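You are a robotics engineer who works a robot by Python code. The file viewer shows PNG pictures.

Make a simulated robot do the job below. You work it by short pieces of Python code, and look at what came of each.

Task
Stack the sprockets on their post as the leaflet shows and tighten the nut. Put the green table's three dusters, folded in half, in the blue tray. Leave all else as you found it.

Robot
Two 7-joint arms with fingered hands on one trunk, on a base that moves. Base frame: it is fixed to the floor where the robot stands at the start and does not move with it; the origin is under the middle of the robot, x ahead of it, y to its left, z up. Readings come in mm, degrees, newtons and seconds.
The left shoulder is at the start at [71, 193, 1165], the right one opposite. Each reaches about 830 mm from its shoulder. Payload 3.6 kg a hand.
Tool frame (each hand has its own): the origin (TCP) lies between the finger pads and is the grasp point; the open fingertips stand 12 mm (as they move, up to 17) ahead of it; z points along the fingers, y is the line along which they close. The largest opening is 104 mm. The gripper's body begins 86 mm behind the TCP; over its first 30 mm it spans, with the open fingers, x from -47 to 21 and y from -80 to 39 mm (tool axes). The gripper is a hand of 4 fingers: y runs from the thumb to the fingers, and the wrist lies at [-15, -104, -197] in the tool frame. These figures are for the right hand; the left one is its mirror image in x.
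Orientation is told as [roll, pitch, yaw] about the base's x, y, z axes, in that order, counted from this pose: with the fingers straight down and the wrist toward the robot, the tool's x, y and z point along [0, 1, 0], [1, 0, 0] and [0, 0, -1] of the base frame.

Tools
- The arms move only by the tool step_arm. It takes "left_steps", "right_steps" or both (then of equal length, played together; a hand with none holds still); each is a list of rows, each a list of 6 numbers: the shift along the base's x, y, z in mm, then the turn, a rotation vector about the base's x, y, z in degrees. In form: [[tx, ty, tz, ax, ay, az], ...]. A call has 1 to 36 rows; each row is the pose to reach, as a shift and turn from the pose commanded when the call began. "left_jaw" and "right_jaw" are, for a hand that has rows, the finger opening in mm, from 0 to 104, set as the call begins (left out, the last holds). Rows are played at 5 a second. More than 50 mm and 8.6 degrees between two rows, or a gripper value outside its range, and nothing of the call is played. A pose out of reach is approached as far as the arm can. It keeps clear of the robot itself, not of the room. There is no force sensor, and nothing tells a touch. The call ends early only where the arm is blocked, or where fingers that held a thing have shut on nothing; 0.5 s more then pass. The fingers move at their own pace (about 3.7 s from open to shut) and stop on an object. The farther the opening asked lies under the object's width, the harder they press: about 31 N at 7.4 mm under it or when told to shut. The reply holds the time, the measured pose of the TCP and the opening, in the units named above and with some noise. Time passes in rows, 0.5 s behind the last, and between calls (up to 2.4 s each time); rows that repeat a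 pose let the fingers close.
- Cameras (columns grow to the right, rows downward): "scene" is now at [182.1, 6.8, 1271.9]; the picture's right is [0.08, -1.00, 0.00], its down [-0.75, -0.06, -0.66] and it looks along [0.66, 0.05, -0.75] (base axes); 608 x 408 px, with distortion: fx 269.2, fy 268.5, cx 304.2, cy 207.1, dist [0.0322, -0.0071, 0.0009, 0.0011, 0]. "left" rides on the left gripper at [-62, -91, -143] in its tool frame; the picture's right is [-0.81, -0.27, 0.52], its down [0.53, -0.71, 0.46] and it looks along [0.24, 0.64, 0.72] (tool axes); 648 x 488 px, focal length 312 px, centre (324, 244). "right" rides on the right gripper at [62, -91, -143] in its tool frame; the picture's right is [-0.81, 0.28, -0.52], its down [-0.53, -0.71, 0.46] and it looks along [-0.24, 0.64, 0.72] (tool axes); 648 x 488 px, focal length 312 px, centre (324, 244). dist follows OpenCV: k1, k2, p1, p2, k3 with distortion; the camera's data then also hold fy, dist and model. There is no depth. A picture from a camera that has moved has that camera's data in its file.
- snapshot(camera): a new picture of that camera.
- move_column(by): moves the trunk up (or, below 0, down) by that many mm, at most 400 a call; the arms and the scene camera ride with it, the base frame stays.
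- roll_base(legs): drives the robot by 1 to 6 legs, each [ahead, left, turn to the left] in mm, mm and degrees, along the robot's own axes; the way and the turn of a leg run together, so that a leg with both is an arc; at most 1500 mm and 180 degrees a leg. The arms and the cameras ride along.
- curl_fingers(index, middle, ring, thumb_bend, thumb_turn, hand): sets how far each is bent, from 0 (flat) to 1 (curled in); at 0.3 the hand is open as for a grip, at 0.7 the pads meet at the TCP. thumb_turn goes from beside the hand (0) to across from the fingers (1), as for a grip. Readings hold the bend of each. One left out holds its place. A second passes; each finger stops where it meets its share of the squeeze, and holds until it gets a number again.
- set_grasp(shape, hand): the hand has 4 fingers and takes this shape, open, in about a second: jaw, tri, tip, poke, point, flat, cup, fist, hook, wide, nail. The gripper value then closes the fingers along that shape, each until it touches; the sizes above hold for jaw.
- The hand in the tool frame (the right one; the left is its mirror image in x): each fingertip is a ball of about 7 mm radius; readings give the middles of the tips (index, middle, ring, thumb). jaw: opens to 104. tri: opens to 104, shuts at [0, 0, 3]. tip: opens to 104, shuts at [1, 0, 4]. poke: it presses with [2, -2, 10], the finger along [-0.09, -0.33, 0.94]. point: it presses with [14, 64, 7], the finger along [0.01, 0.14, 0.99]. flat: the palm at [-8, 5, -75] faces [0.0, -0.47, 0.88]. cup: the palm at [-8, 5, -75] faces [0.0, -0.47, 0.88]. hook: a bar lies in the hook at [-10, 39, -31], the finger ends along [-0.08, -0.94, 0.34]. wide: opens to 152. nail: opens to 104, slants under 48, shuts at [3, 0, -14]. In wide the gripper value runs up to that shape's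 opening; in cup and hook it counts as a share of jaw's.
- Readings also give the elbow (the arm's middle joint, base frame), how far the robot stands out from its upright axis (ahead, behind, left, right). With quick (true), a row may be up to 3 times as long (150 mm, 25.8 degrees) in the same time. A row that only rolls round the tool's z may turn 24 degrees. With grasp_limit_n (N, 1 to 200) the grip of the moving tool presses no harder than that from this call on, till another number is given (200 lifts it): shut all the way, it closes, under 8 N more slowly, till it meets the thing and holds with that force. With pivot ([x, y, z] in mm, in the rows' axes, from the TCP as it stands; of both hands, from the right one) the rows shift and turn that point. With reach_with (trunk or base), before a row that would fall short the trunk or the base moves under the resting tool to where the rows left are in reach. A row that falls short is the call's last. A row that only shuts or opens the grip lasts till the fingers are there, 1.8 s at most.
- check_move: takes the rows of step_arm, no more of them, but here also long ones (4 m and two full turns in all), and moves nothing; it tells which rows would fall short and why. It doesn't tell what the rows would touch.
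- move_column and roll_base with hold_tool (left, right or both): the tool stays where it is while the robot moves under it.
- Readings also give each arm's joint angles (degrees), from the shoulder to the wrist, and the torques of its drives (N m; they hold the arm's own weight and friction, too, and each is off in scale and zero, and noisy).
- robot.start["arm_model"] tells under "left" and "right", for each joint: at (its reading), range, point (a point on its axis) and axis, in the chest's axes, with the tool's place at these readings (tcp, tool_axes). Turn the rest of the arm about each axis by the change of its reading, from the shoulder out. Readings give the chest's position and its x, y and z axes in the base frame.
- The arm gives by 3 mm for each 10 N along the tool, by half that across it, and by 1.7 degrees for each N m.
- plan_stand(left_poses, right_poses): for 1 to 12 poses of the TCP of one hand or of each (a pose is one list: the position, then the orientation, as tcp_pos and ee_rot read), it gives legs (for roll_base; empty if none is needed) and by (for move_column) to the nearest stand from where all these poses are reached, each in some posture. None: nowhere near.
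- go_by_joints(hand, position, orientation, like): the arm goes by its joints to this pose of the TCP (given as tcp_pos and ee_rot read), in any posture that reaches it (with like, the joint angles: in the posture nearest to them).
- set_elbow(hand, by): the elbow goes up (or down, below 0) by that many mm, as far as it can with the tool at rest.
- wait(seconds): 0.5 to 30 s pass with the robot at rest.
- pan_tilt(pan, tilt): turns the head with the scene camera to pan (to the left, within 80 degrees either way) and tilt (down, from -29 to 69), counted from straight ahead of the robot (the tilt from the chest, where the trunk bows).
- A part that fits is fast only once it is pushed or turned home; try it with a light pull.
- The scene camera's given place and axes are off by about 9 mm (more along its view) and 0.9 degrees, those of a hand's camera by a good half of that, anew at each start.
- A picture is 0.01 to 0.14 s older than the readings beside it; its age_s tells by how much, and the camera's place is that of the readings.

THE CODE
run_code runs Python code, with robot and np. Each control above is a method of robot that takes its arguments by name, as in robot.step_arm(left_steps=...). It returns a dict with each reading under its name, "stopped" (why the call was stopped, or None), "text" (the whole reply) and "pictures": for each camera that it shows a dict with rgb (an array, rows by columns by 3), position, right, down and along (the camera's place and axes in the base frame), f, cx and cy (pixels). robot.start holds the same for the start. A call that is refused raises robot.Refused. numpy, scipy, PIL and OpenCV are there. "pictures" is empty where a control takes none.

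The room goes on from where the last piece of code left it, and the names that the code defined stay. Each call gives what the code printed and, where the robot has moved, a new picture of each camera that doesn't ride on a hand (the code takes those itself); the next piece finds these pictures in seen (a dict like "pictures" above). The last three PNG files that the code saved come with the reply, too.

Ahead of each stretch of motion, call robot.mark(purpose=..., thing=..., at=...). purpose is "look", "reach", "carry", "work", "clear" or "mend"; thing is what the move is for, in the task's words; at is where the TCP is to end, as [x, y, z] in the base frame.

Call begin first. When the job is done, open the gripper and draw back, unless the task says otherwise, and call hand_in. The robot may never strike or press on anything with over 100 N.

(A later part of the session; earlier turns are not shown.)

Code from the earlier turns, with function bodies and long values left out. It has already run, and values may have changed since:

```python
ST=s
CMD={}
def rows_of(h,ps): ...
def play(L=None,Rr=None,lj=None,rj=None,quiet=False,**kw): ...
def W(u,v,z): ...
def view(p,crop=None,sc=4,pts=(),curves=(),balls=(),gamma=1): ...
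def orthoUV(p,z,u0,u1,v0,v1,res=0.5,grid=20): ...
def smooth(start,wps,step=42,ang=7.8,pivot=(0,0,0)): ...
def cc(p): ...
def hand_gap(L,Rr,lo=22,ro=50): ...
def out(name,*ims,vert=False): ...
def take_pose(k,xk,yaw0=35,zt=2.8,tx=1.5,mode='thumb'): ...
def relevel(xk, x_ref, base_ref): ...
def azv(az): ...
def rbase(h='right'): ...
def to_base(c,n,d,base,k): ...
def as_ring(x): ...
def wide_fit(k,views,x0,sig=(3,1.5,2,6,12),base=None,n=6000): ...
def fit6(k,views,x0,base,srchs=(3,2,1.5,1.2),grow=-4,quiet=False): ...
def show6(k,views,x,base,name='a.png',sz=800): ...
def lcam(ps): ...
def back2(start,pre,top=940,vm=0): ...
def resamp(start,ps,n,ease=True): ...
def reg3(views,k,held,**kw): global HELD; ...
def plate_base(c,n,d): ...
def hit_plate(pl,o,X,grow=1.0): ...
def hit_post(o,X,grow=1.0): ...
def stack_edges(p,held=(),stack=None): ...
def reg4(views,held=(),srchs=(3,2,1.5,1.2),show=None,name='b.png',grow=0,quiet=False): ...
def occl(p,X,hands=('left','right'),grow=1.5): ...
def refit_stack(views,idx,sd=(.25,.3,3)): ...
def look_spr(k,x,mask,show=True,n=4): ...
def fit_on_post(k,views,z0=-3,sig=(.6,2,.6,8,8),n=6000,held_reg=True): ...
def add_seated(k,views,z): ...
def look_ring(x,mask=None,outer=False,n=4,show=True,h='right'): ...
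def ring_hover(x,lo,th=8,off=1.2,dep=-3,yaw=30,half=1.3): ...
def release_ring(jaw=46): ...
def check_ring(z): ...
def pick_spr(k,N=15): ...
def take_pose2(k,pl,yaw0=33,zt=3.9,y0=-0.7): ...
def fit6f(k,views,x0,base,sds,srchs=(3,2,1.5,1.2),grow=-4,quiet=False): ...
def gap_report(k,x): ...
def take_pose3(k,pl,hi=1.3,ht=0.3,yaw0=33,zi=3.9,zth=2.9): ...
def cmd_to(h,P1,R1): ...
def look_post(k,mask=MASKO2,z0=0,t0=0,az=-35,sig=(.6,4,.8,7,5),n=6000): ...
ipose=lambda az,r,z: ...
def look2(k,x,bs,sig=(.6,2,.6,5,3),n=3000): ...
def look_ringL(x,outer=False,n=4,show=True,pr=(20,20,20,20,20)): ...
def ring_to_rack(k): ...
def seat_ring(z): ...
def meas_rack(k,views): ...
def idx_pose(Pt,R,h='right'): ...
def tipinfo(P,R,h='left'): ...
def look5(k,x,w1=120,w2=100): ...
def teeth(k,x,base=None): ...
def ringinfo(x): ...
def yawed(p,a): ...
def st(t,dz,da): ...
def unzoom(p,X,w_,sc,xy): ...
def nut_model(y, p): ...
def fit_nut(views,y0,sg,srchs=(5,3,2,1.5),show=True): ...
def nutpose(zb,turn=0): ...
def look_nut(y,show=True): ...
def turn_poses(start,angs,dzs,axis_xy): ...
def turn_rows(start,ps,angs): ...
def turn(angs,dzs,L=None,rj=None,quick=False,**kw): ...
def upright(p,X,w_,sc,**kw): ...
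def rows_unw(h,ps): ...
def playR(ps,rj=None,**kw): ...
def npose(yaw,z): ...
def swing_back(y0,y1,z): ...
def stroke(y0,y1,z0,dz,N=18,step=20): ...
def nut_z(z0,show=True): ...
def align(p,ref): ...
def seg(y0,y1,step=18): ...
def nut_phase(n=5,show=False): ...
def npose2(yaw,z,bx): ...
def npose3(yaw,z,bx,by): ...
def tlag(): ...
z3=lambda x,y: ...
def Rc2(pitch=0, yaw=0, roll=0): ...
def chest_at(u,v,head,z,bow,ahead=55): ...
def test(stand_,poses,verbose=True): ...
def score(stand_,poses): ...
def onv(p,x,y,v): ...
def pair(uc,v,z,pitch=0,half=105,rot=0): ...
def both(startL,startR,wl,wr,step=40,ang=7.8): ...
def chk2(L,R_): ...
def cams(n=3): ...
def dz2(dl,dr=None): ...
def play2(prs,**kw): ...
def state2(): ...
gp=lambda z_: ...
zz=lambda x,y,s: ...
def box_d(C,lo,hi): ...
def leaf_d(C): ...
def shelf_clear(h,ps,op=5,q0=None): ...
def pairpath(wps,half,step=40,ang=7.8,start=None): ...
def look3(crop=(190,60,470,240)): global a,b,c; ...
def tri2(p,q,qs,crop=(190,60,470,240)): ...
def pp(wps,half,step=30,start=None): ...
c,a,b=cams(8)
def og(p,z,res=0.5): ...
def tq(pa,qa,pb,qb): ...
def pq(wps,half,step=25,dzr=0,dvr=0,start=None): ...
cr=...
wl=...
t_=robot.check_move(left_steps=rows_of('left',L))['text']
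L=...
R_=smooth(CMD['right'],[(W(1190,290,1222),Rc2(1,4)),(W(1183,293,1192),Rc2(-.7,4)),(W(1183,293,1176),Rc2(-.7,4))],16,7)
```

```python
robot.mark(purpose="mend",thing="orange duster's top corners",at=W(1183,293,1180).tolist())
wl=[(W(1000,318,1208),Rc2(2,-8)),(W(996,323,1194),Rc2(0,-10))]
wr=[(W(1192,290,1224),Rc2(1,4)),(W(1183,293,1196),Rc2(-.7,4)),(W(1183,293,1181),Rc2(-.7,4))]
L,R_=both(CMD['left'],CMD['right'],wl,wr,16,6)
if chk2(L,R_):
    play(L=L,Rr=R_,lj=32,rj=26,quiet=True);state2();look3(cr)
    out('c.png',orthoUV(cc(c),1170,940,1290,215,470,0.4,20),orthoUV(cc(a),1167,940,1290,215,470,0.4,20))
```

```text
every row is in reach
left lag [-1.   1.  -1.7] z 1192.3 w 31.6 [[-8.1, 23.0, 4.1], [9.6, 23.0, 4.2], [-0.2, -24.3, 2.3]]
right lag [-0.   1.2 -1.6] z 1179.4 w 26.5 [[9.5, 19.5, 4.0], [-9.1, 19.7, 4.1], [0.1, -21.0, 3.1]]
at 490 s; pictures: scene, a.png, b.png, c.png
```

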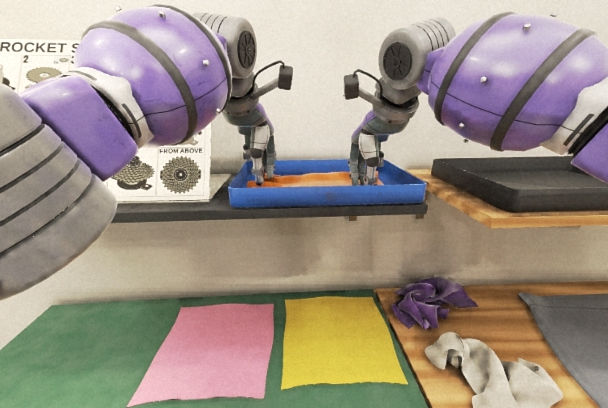

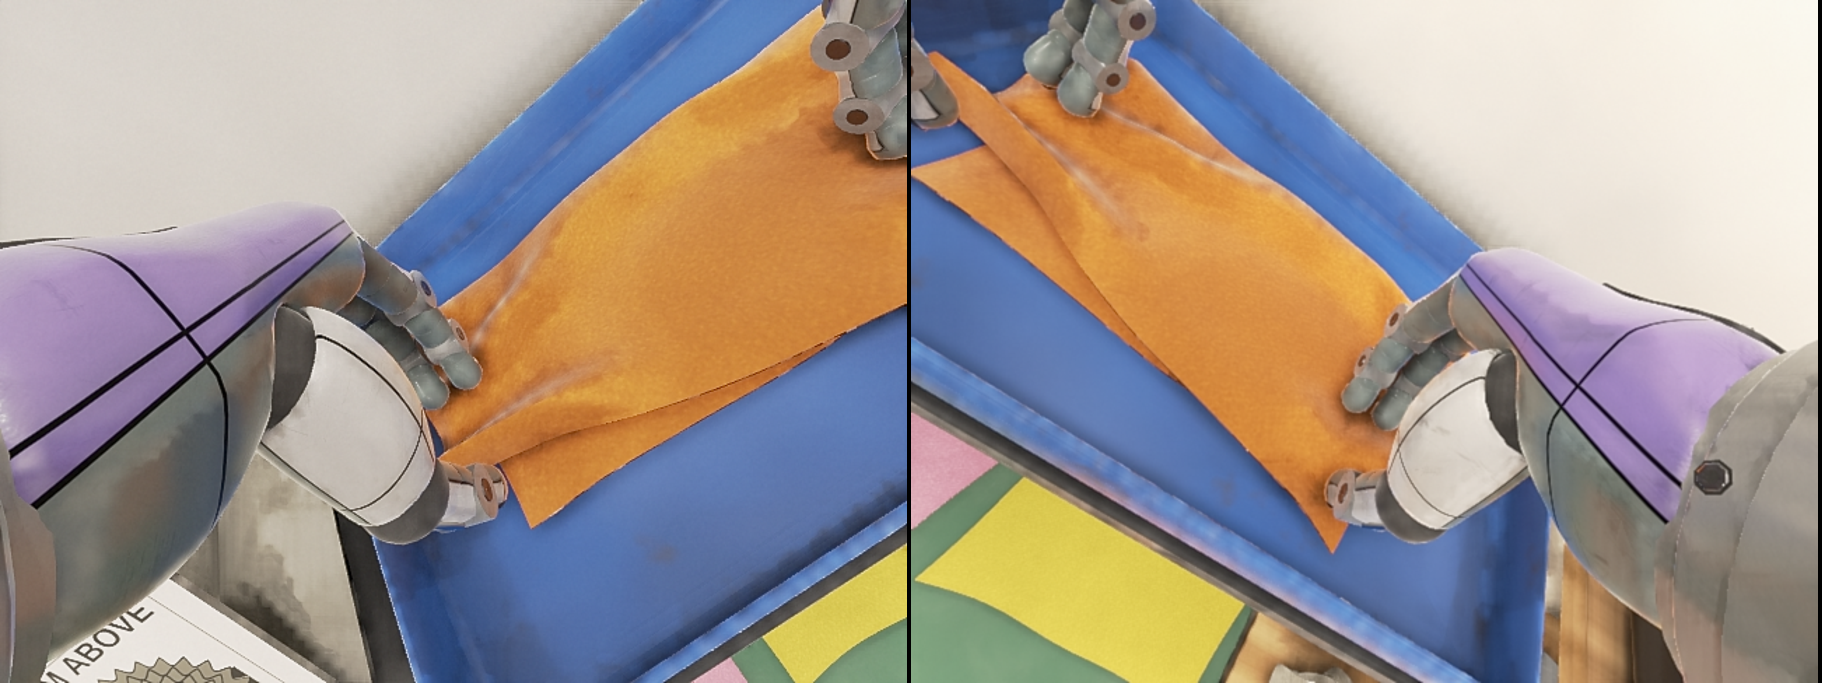

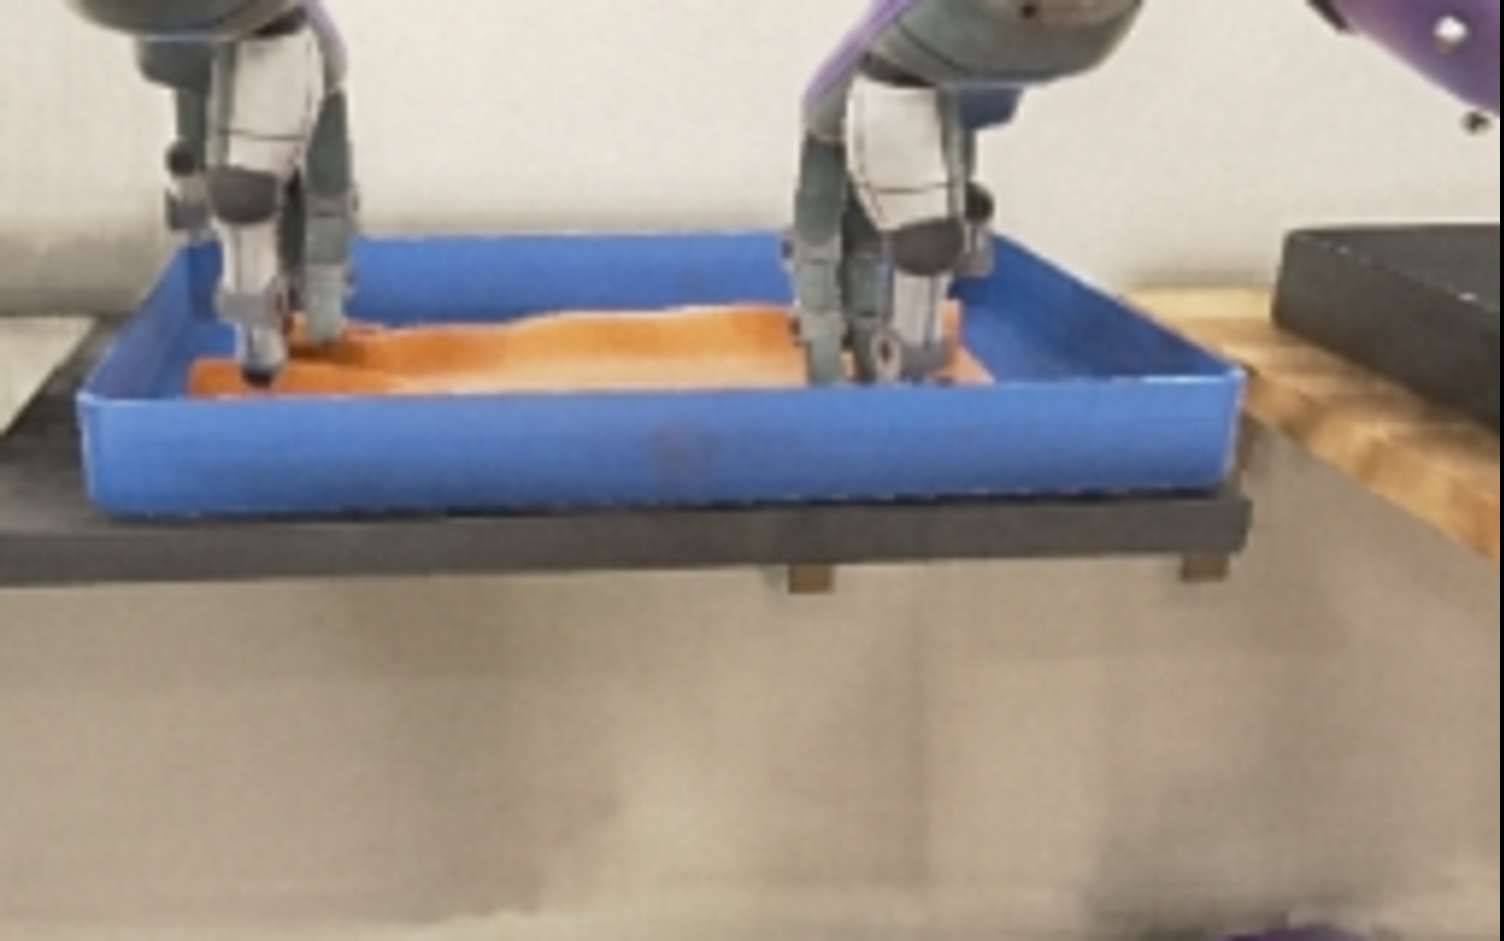

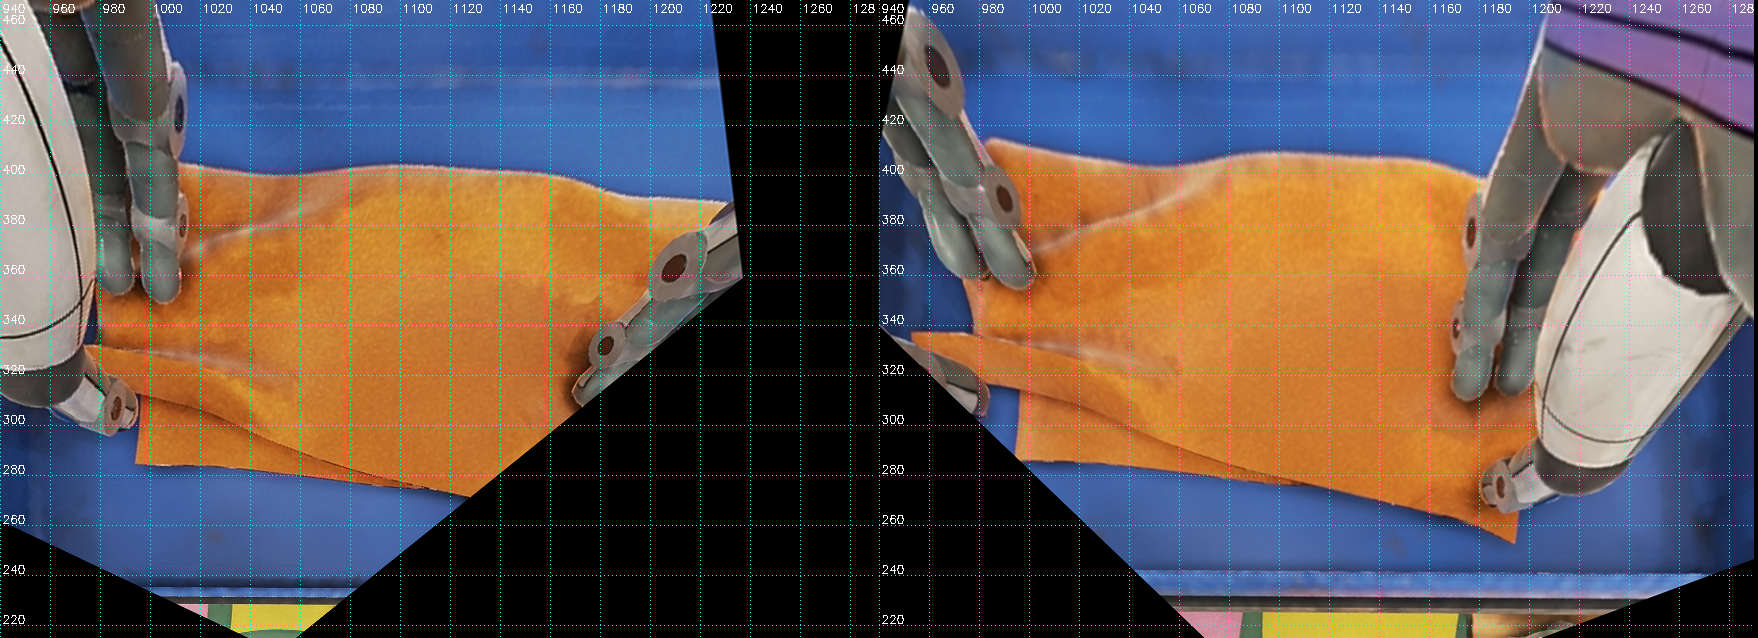

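```python
Rl=Rc2(0,-10);Rr_=Rc2(-.7,4)
play(L=[(W(996,323,1185),Rl),(W(996,323,1179.5),Rl)],Rr=[(W(1183,293,1178),Rr_),(W(1183,293,1175.7),Rr_)],quiet=True);state2()
try: play(L=[CMD['left']]*7,Rr=[CMD['right']]*7,lj=0,rj=0,quiet=True,grasp_limit_n=14)
except RuntimeError as e: print(e)
state2()
L,R_=both(CMD['left'],CMD['right'],[(W(998,325,1195),Rc2(2,-9)),(W(1004,332,1215),Rc2(8,-7))],[(W(1187,298,1192),Rc2(1,4)),(W(1201,318,1212),Rc2(8,3))],12,6)
try: play(L=L,Rr=R_,quiet=True)
except RuntimeError as e: print(e)
state2();look3(cr)
out('c.png',orthoUV(cc(c),1166,940,1290,215,470,0.4,20),orthoUV(cc(a),1166,940,1290,215,470,0.4,20))
```

```text
left lag [-0.6  0.8 -0.3] z 1179.2 w 31.6 [[-8.1, 23.0, 4.1], [9.6, 23.0, 4.2], [-0.2, -24.3, 2.3]]
right lag [-0.2  0.9  1.2] z 1176.9 w 26.9 [[9.5, 19.5, 4.0], [-9.1, 19.7, 4.1], [0.1, -21.0, 3.1]]
left lag [-0.5  0.4  0.1] z 1179.6 w 0.0 [[-7.8, 3.7, 5.3], [7.3, 3.7, 3.7], [0.9, -7.9, 4.3]]
right lag [-0.9 -0.   2.2] z 1177.9 w 0.0 [[8.8, 4.1, 4.3], [-8.1, 5.1, 4.4], [-0.1, -8.8, 4.7]]
left lag [ 0.4  1.2 -0.7] z 1214.3 w 0.0 [[-7.8, 3.7, 5.3], [7.3, 3.7, 3.7], [0.5, -8.8, 3.9]]
right lag [-0.5  0.6 -0.8] z 1211.2 w 0.0 [[8.8, 4.1, 4.3], [-8.1, 5.1, 4.4], [-0.1, -8.8, 4.7]]
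at 496 s; pictures: scene, a.png, b.png, c.png
```

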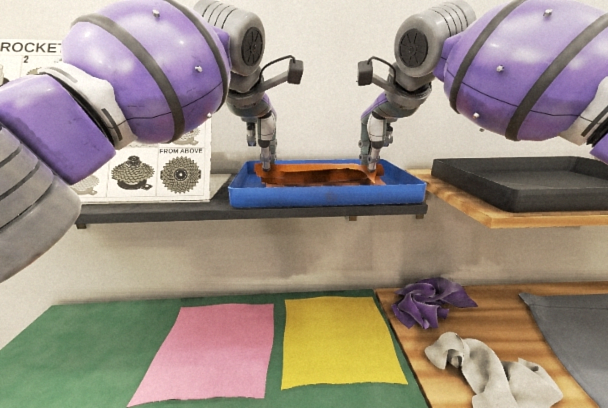

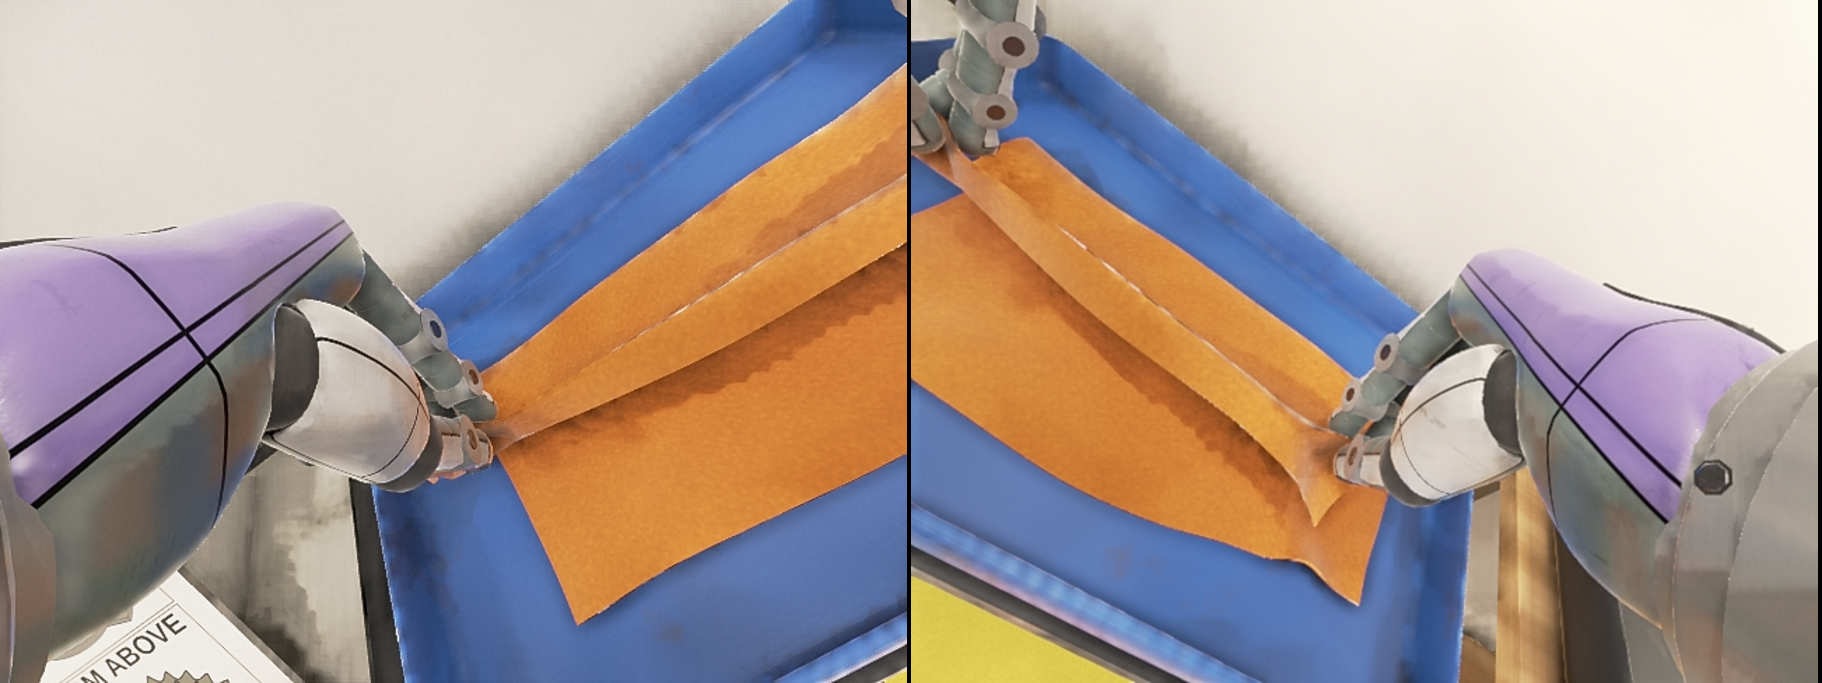

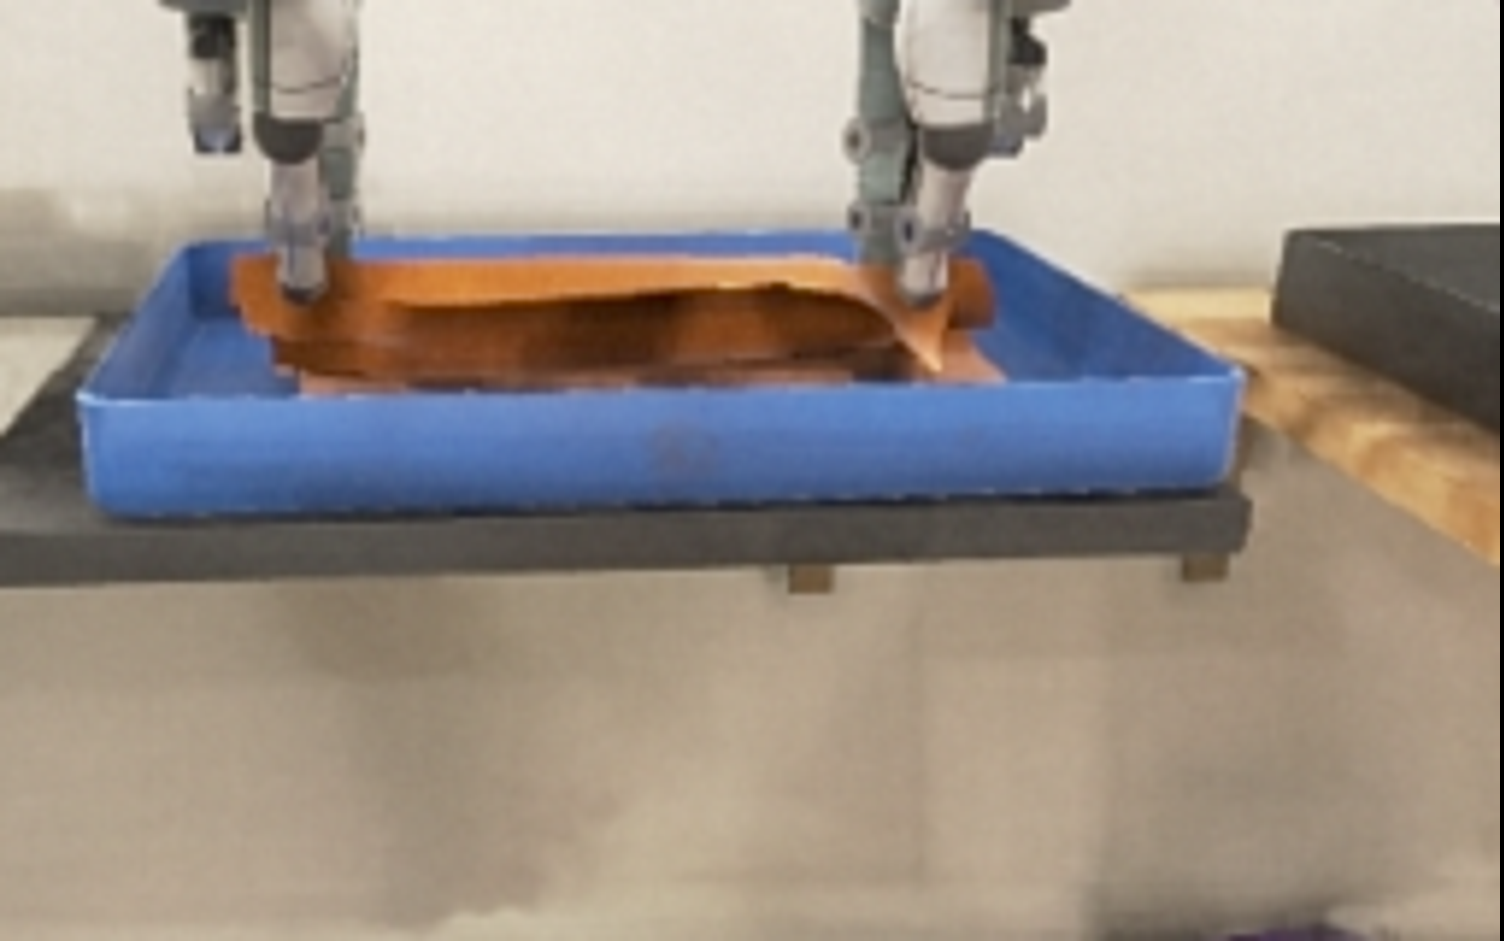

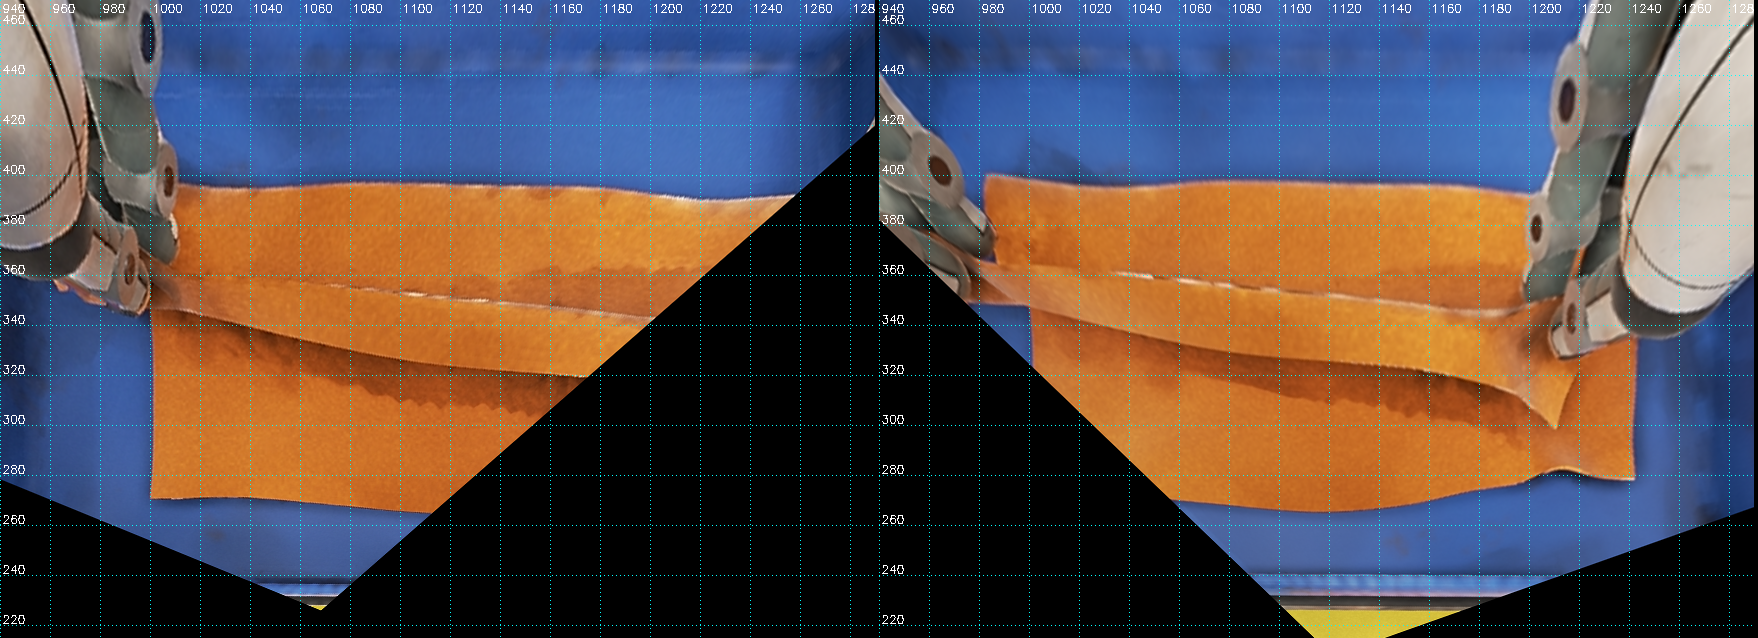

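```python
robot.mark(purpose="work",thing="orange duster",at=W(1122,297,1188).tolist())
wl=[(W(1018,308,1212),Rc2(2,-4)),(W(1024,289,1200),Rc2(-3,-2)),(W(1024,289,1188),Rc2(-4,-2))]
wr=[(W(1215,312,1211),Rc2(1,3)),(W(1222,303,1200),Rc2(-4,3)),(W(1222,305,1187),Rc2(-5,3))]
L,R_=both(CMD['left'],CMD['right'],wl,wr,12,5);print(len(L))
shelf_clear('left',L,26);shelf_clear('right',R_,26)
if chk2(L,R_):
    play(L=L,Rr=R_,quiet=True);state2();look3(cr)
    out('c.png',orthoUV(cc(c),1167,940,1290,215,470,0.4,20),orthoUV(cc(a),1167,940,1290,215,470,0.4,20))
```

```text
6
left worst 0.1 margin 24 q [137.   1. -74.  37.  70. -87.  33.] | shelf 16 rim 8 leaflet 54 next shelf 252
right worst 0.1 margin 9 q [ 138.   21.  -82.   41.  -98.   83. -163.] | shelf 14 rim 22 leaflet 235 next shelf 73
every row is in reach
left lag [-0.2  1.3 -0.8] z 1187.2 w 0.0 [[-7.2, 4.9, 5.1], [7.3, 3.7, 3.7], [0.5, -8.8, 3.9]]
right lag [-0.7  0.5 -1. ] z 1186.0 w 0.0 [[8.8, 4.1, 4.3], [-8.1, 5.1, 4.4], [-0.1, -8.8, 4.7]]
at 497 s; pictures: scene, a.png, b.png, c.png
```

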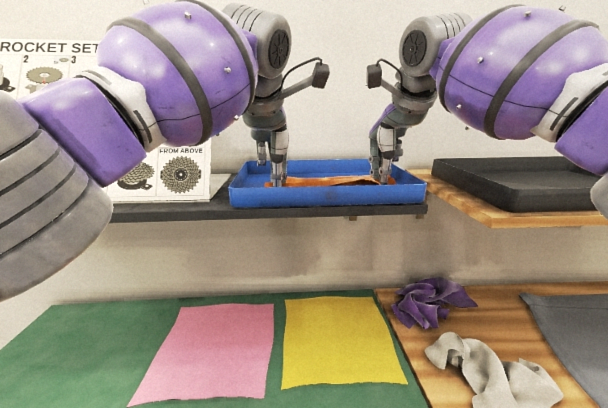

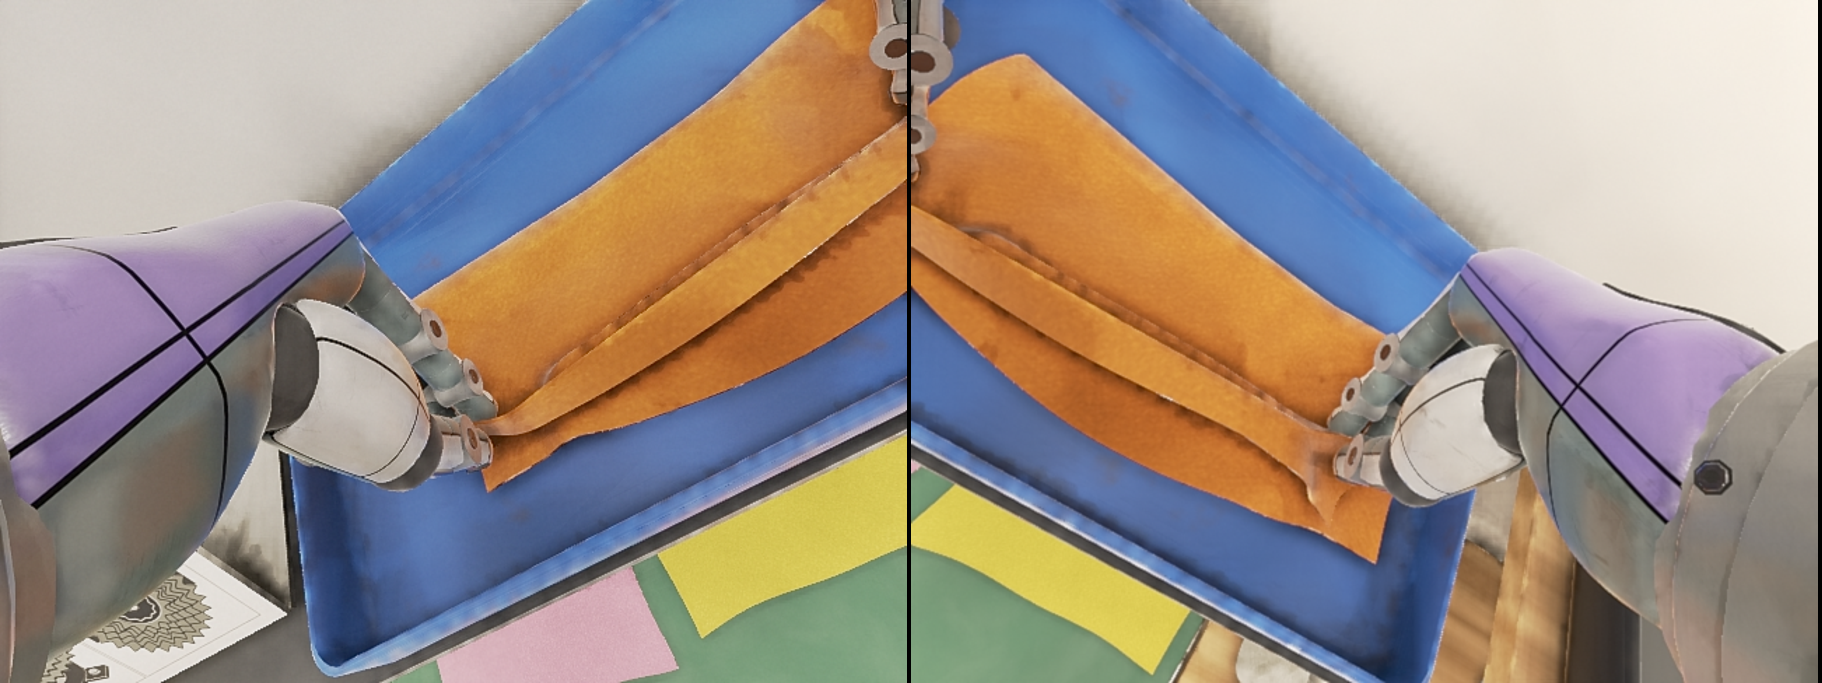

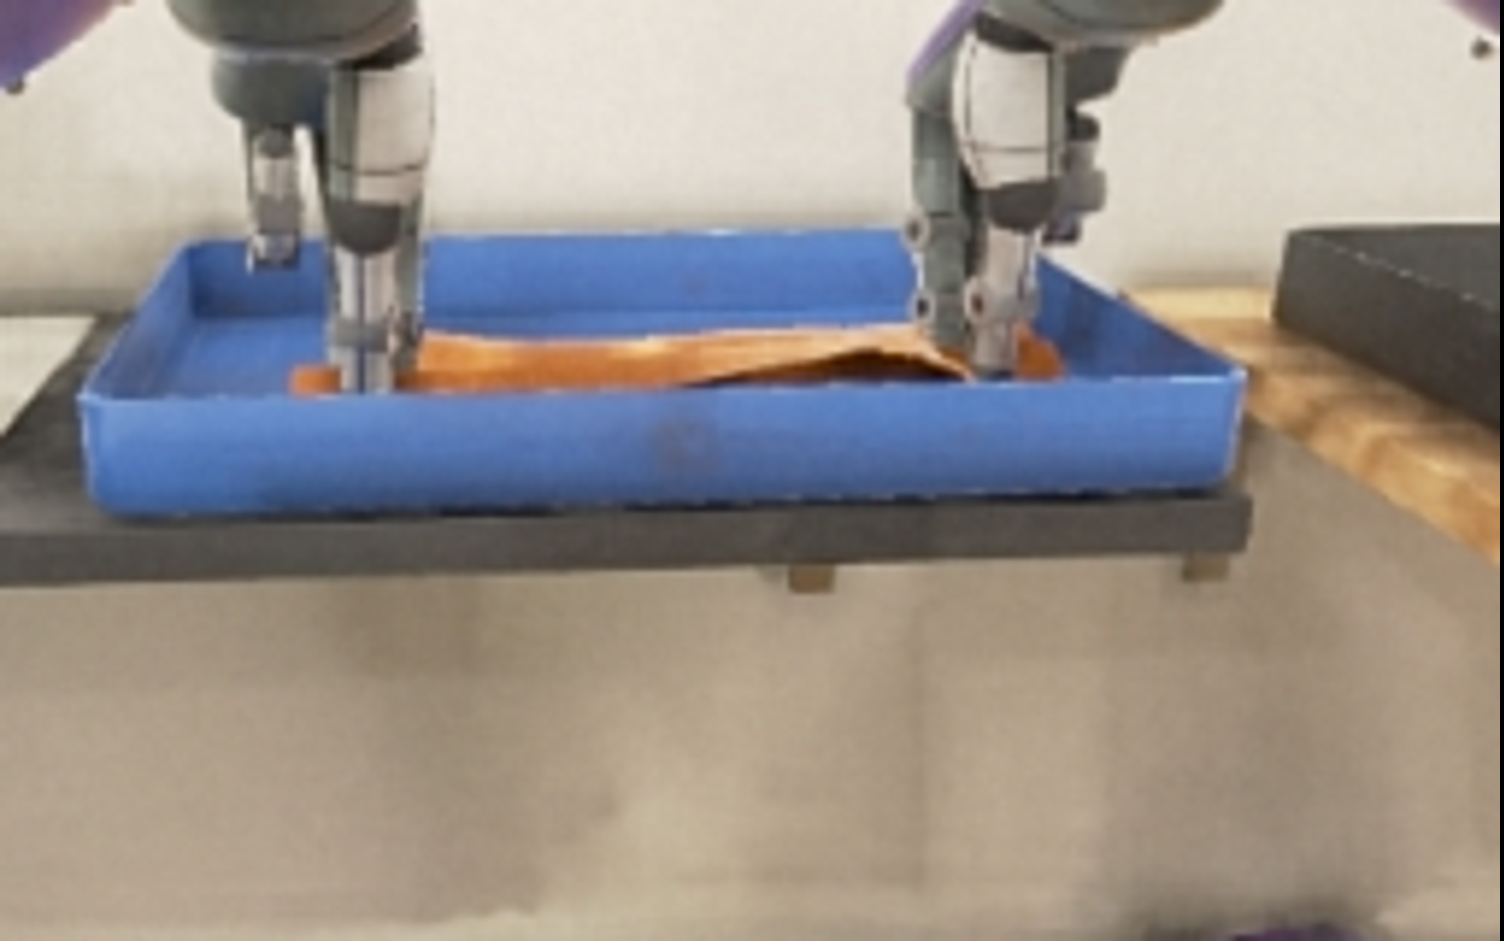

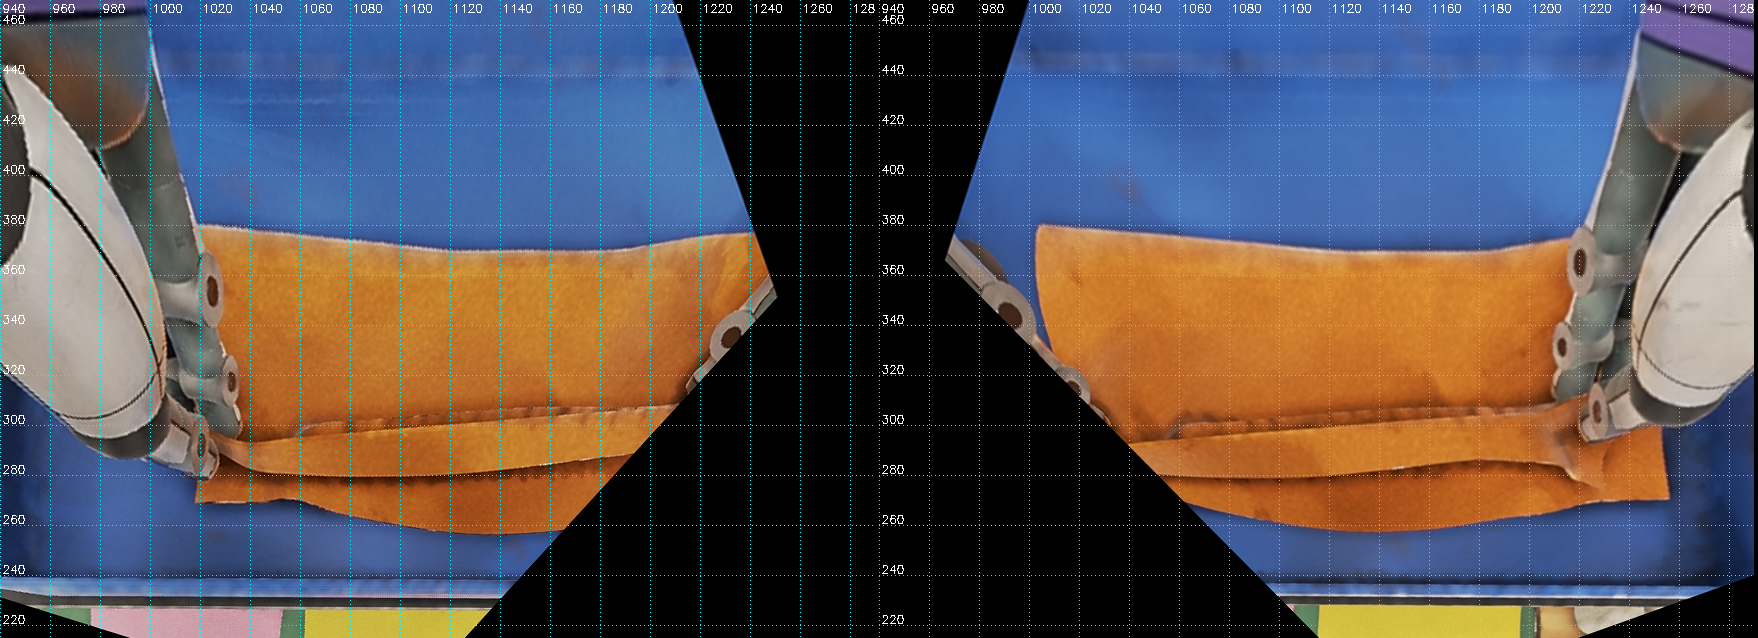

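```python
robot.mark(purpose="clear",thing="orange duster",at=W(1123,297,1210).tolist())
L=[CMD['left']]*4+[(W(1024,291,1198),Rc2(-3,-2)),(W(1024,291,1210),Rc2(-1,-2))]
R_=[CMD['right']]*4+[(W(1222,305,1198),Rc2(-4,3)),(W(1222,303,1210),Rc2(-2,2))]
try: play(L=L,Rr=R_,lj=24,rj=30,quiet=True)
except RuntimeError as e: print(e)
state2();look3(cr)
out('c.png',orthoUV(cc(c),1168,940,1290,215,470,0.4,20),orthoUV(cc(a),1168,940,1290,215,470,0.4,20))
```

```text
left lag [-0.3  1.2 -0.6] z 1209.4 w 25.4 [[-9.2, 18.7, 4.4], [8.0, 18.6, 2.8], [0.0, -19.9, 2.3]]
right lag [-1.  1. -1.] z 1209.0 w 31.2 [[9.3, 21.8, 4.0], [-9.3, 22.1, 3.3], [0.2, -23.1, 3.1]]
at 499 s; pictures: scene, a.png, b.png, c.png
```

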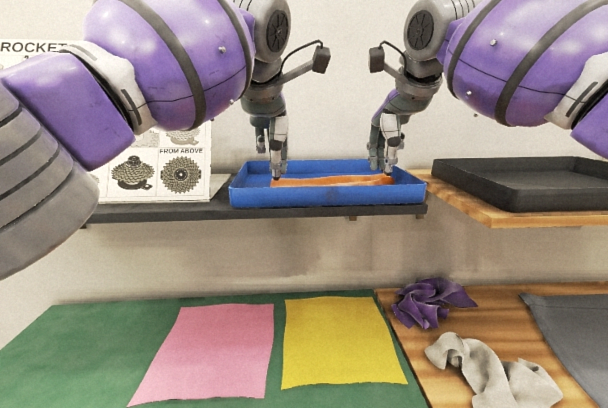

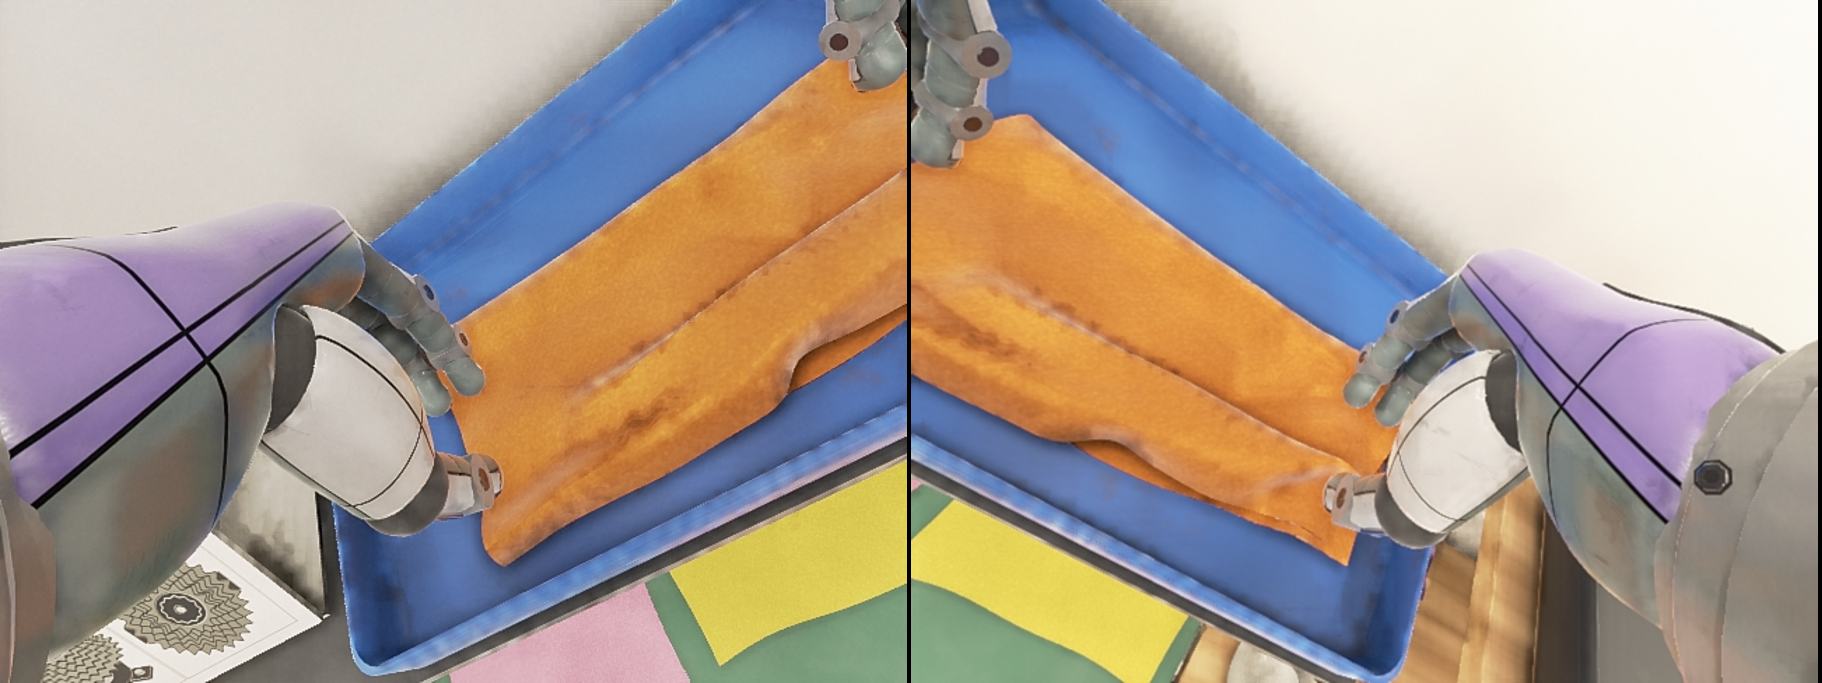

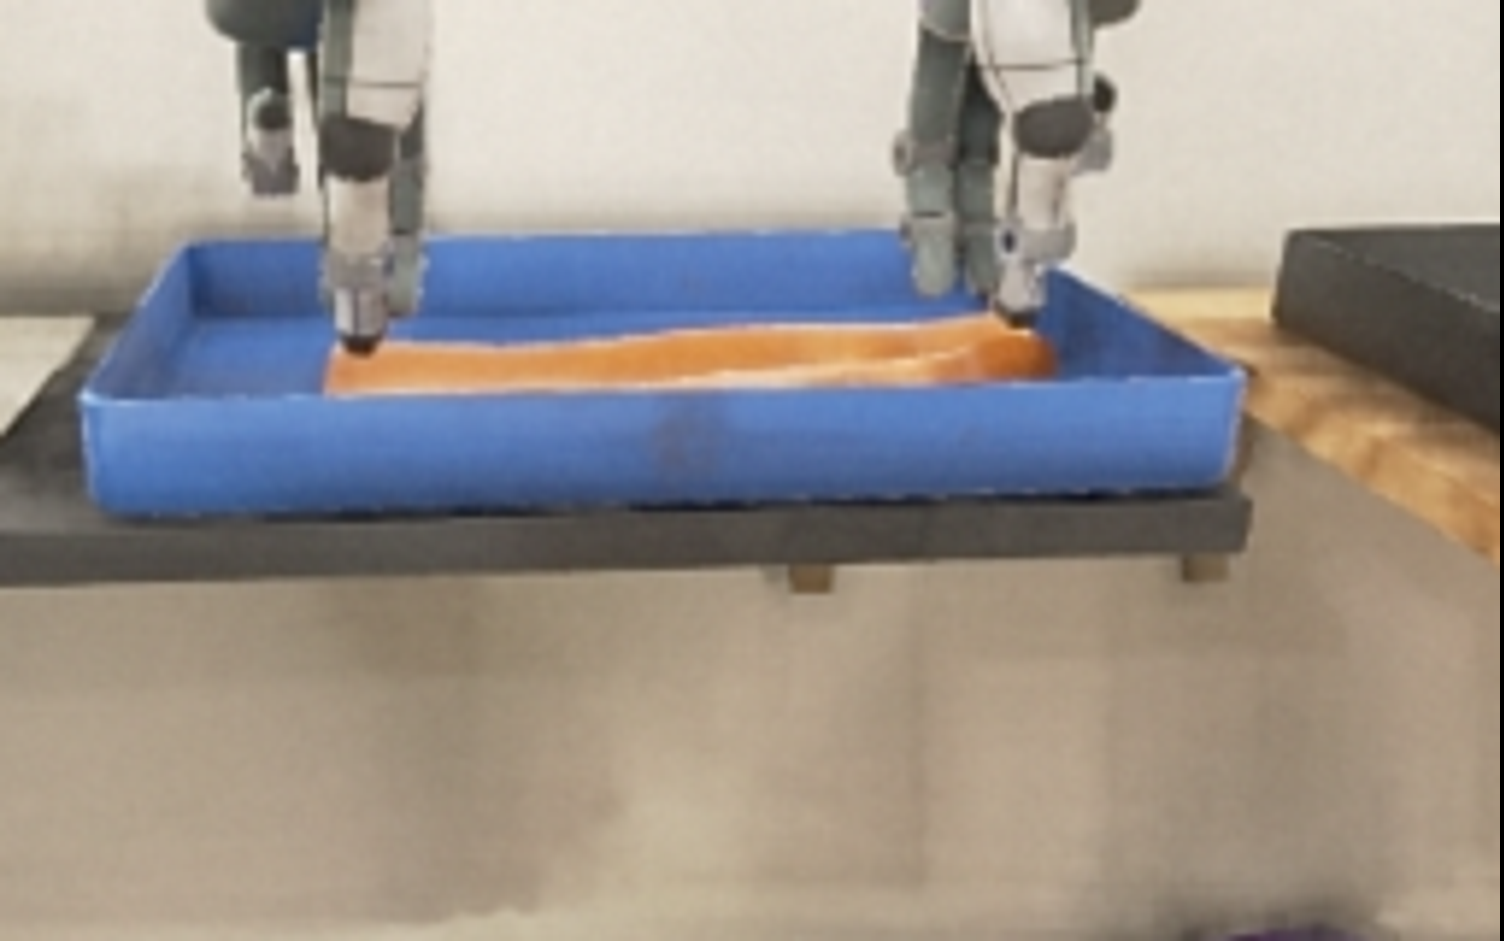

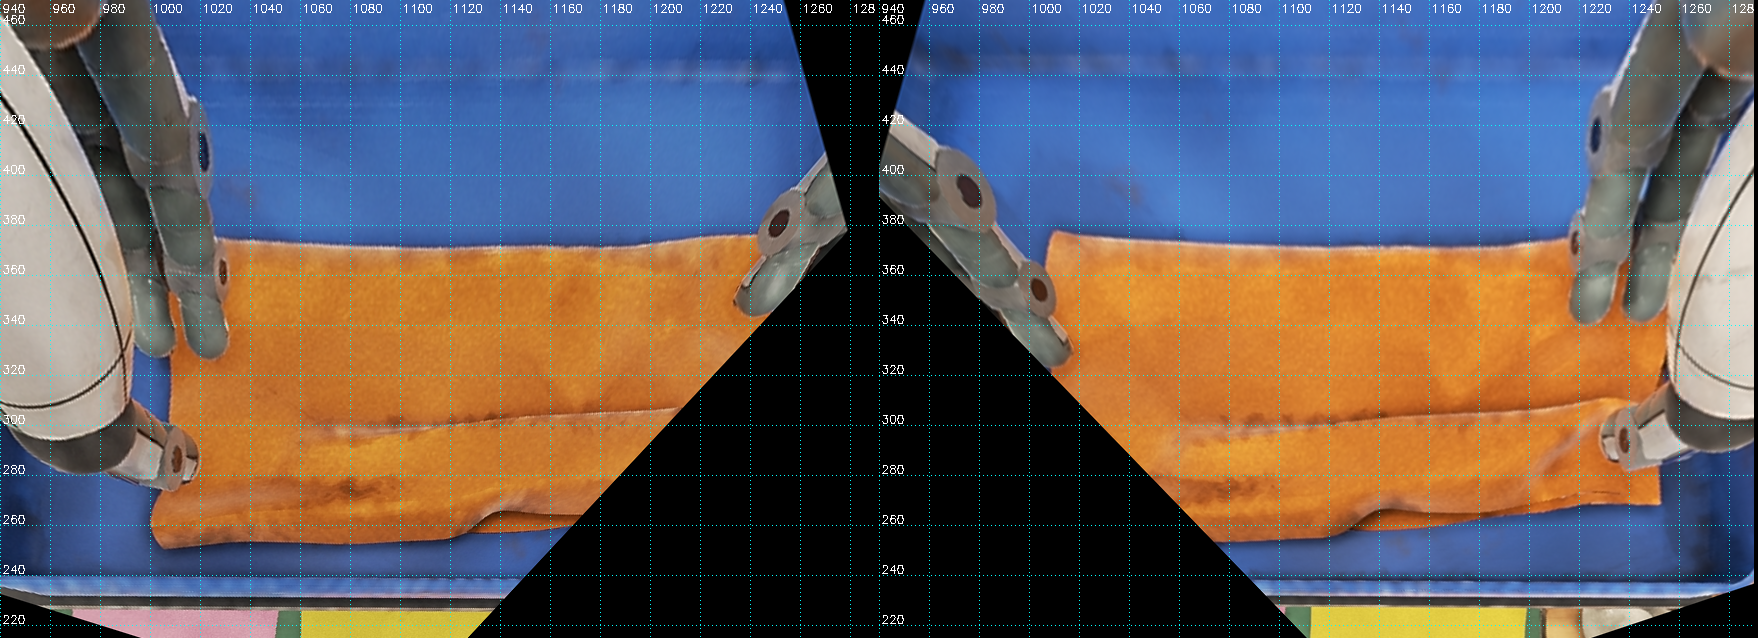

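```python
robot.mark(purpose="reach",thing="yellow duster",at=W(1144,200,850).tolist())
L,R_=pq([(1125,275,1240,5,-2,2),(1130,175,1238,10,-2,1),(1136,152,1140,8,-1,0),(1142,160,1010,3,-1,0),(1144,195,900,0,-1,-1),(1144,203,850,-.5,-1,-1)],101,45,dvr=-3);print(len(L))
shelf_clear('left',L,34);shelf_clear('right',R_,34);hand_gap(L,R_,34,34)
if chk2(L,R_):
    play(L=L[:2],Rr=R_[:2],quiet=True) if False else None
    play(L=L,Rr=R_,lj=34,rj=34,quiet=True);state2();cr=(215,120,470,280);look3(cr)
    out('c.png',orthoUV(cc(c),802,980,1310,140,300,0.4,20),orthoUV(cc(a),802,980,1310,140,300,0.4,20))
```

```text
13
left worst 0.1 margin 20 q [107.  19. -96.  88.  43. -70.  79.] | shelf 31 rim 31 leaflet 70 next shelf 247
right worst 0.0 margin 21 q [ 109.   51.  -99.  100. -133.   56. -114.] | shelf 34 rim 33 leaflet 268 next shelf 65
hand gap 22
every row is in reach
left lag [-0.2  0.6 -0.6] z 849.4 w 35.5 [[-9.0, 24.4, 3.1], [7.4, 23.5, 3.6], [0.9, -24.9, 3.6]]
right lag [ 0.2  0.4 -1.4] z 848.6 w 34.7 [[9.2, 24.5, 4.8], [-8.3, 23.8, 4.1], [0.4, -24.8, 3.0]]
at 503 s; pictures: scene, a.png, b.png, c.png
```

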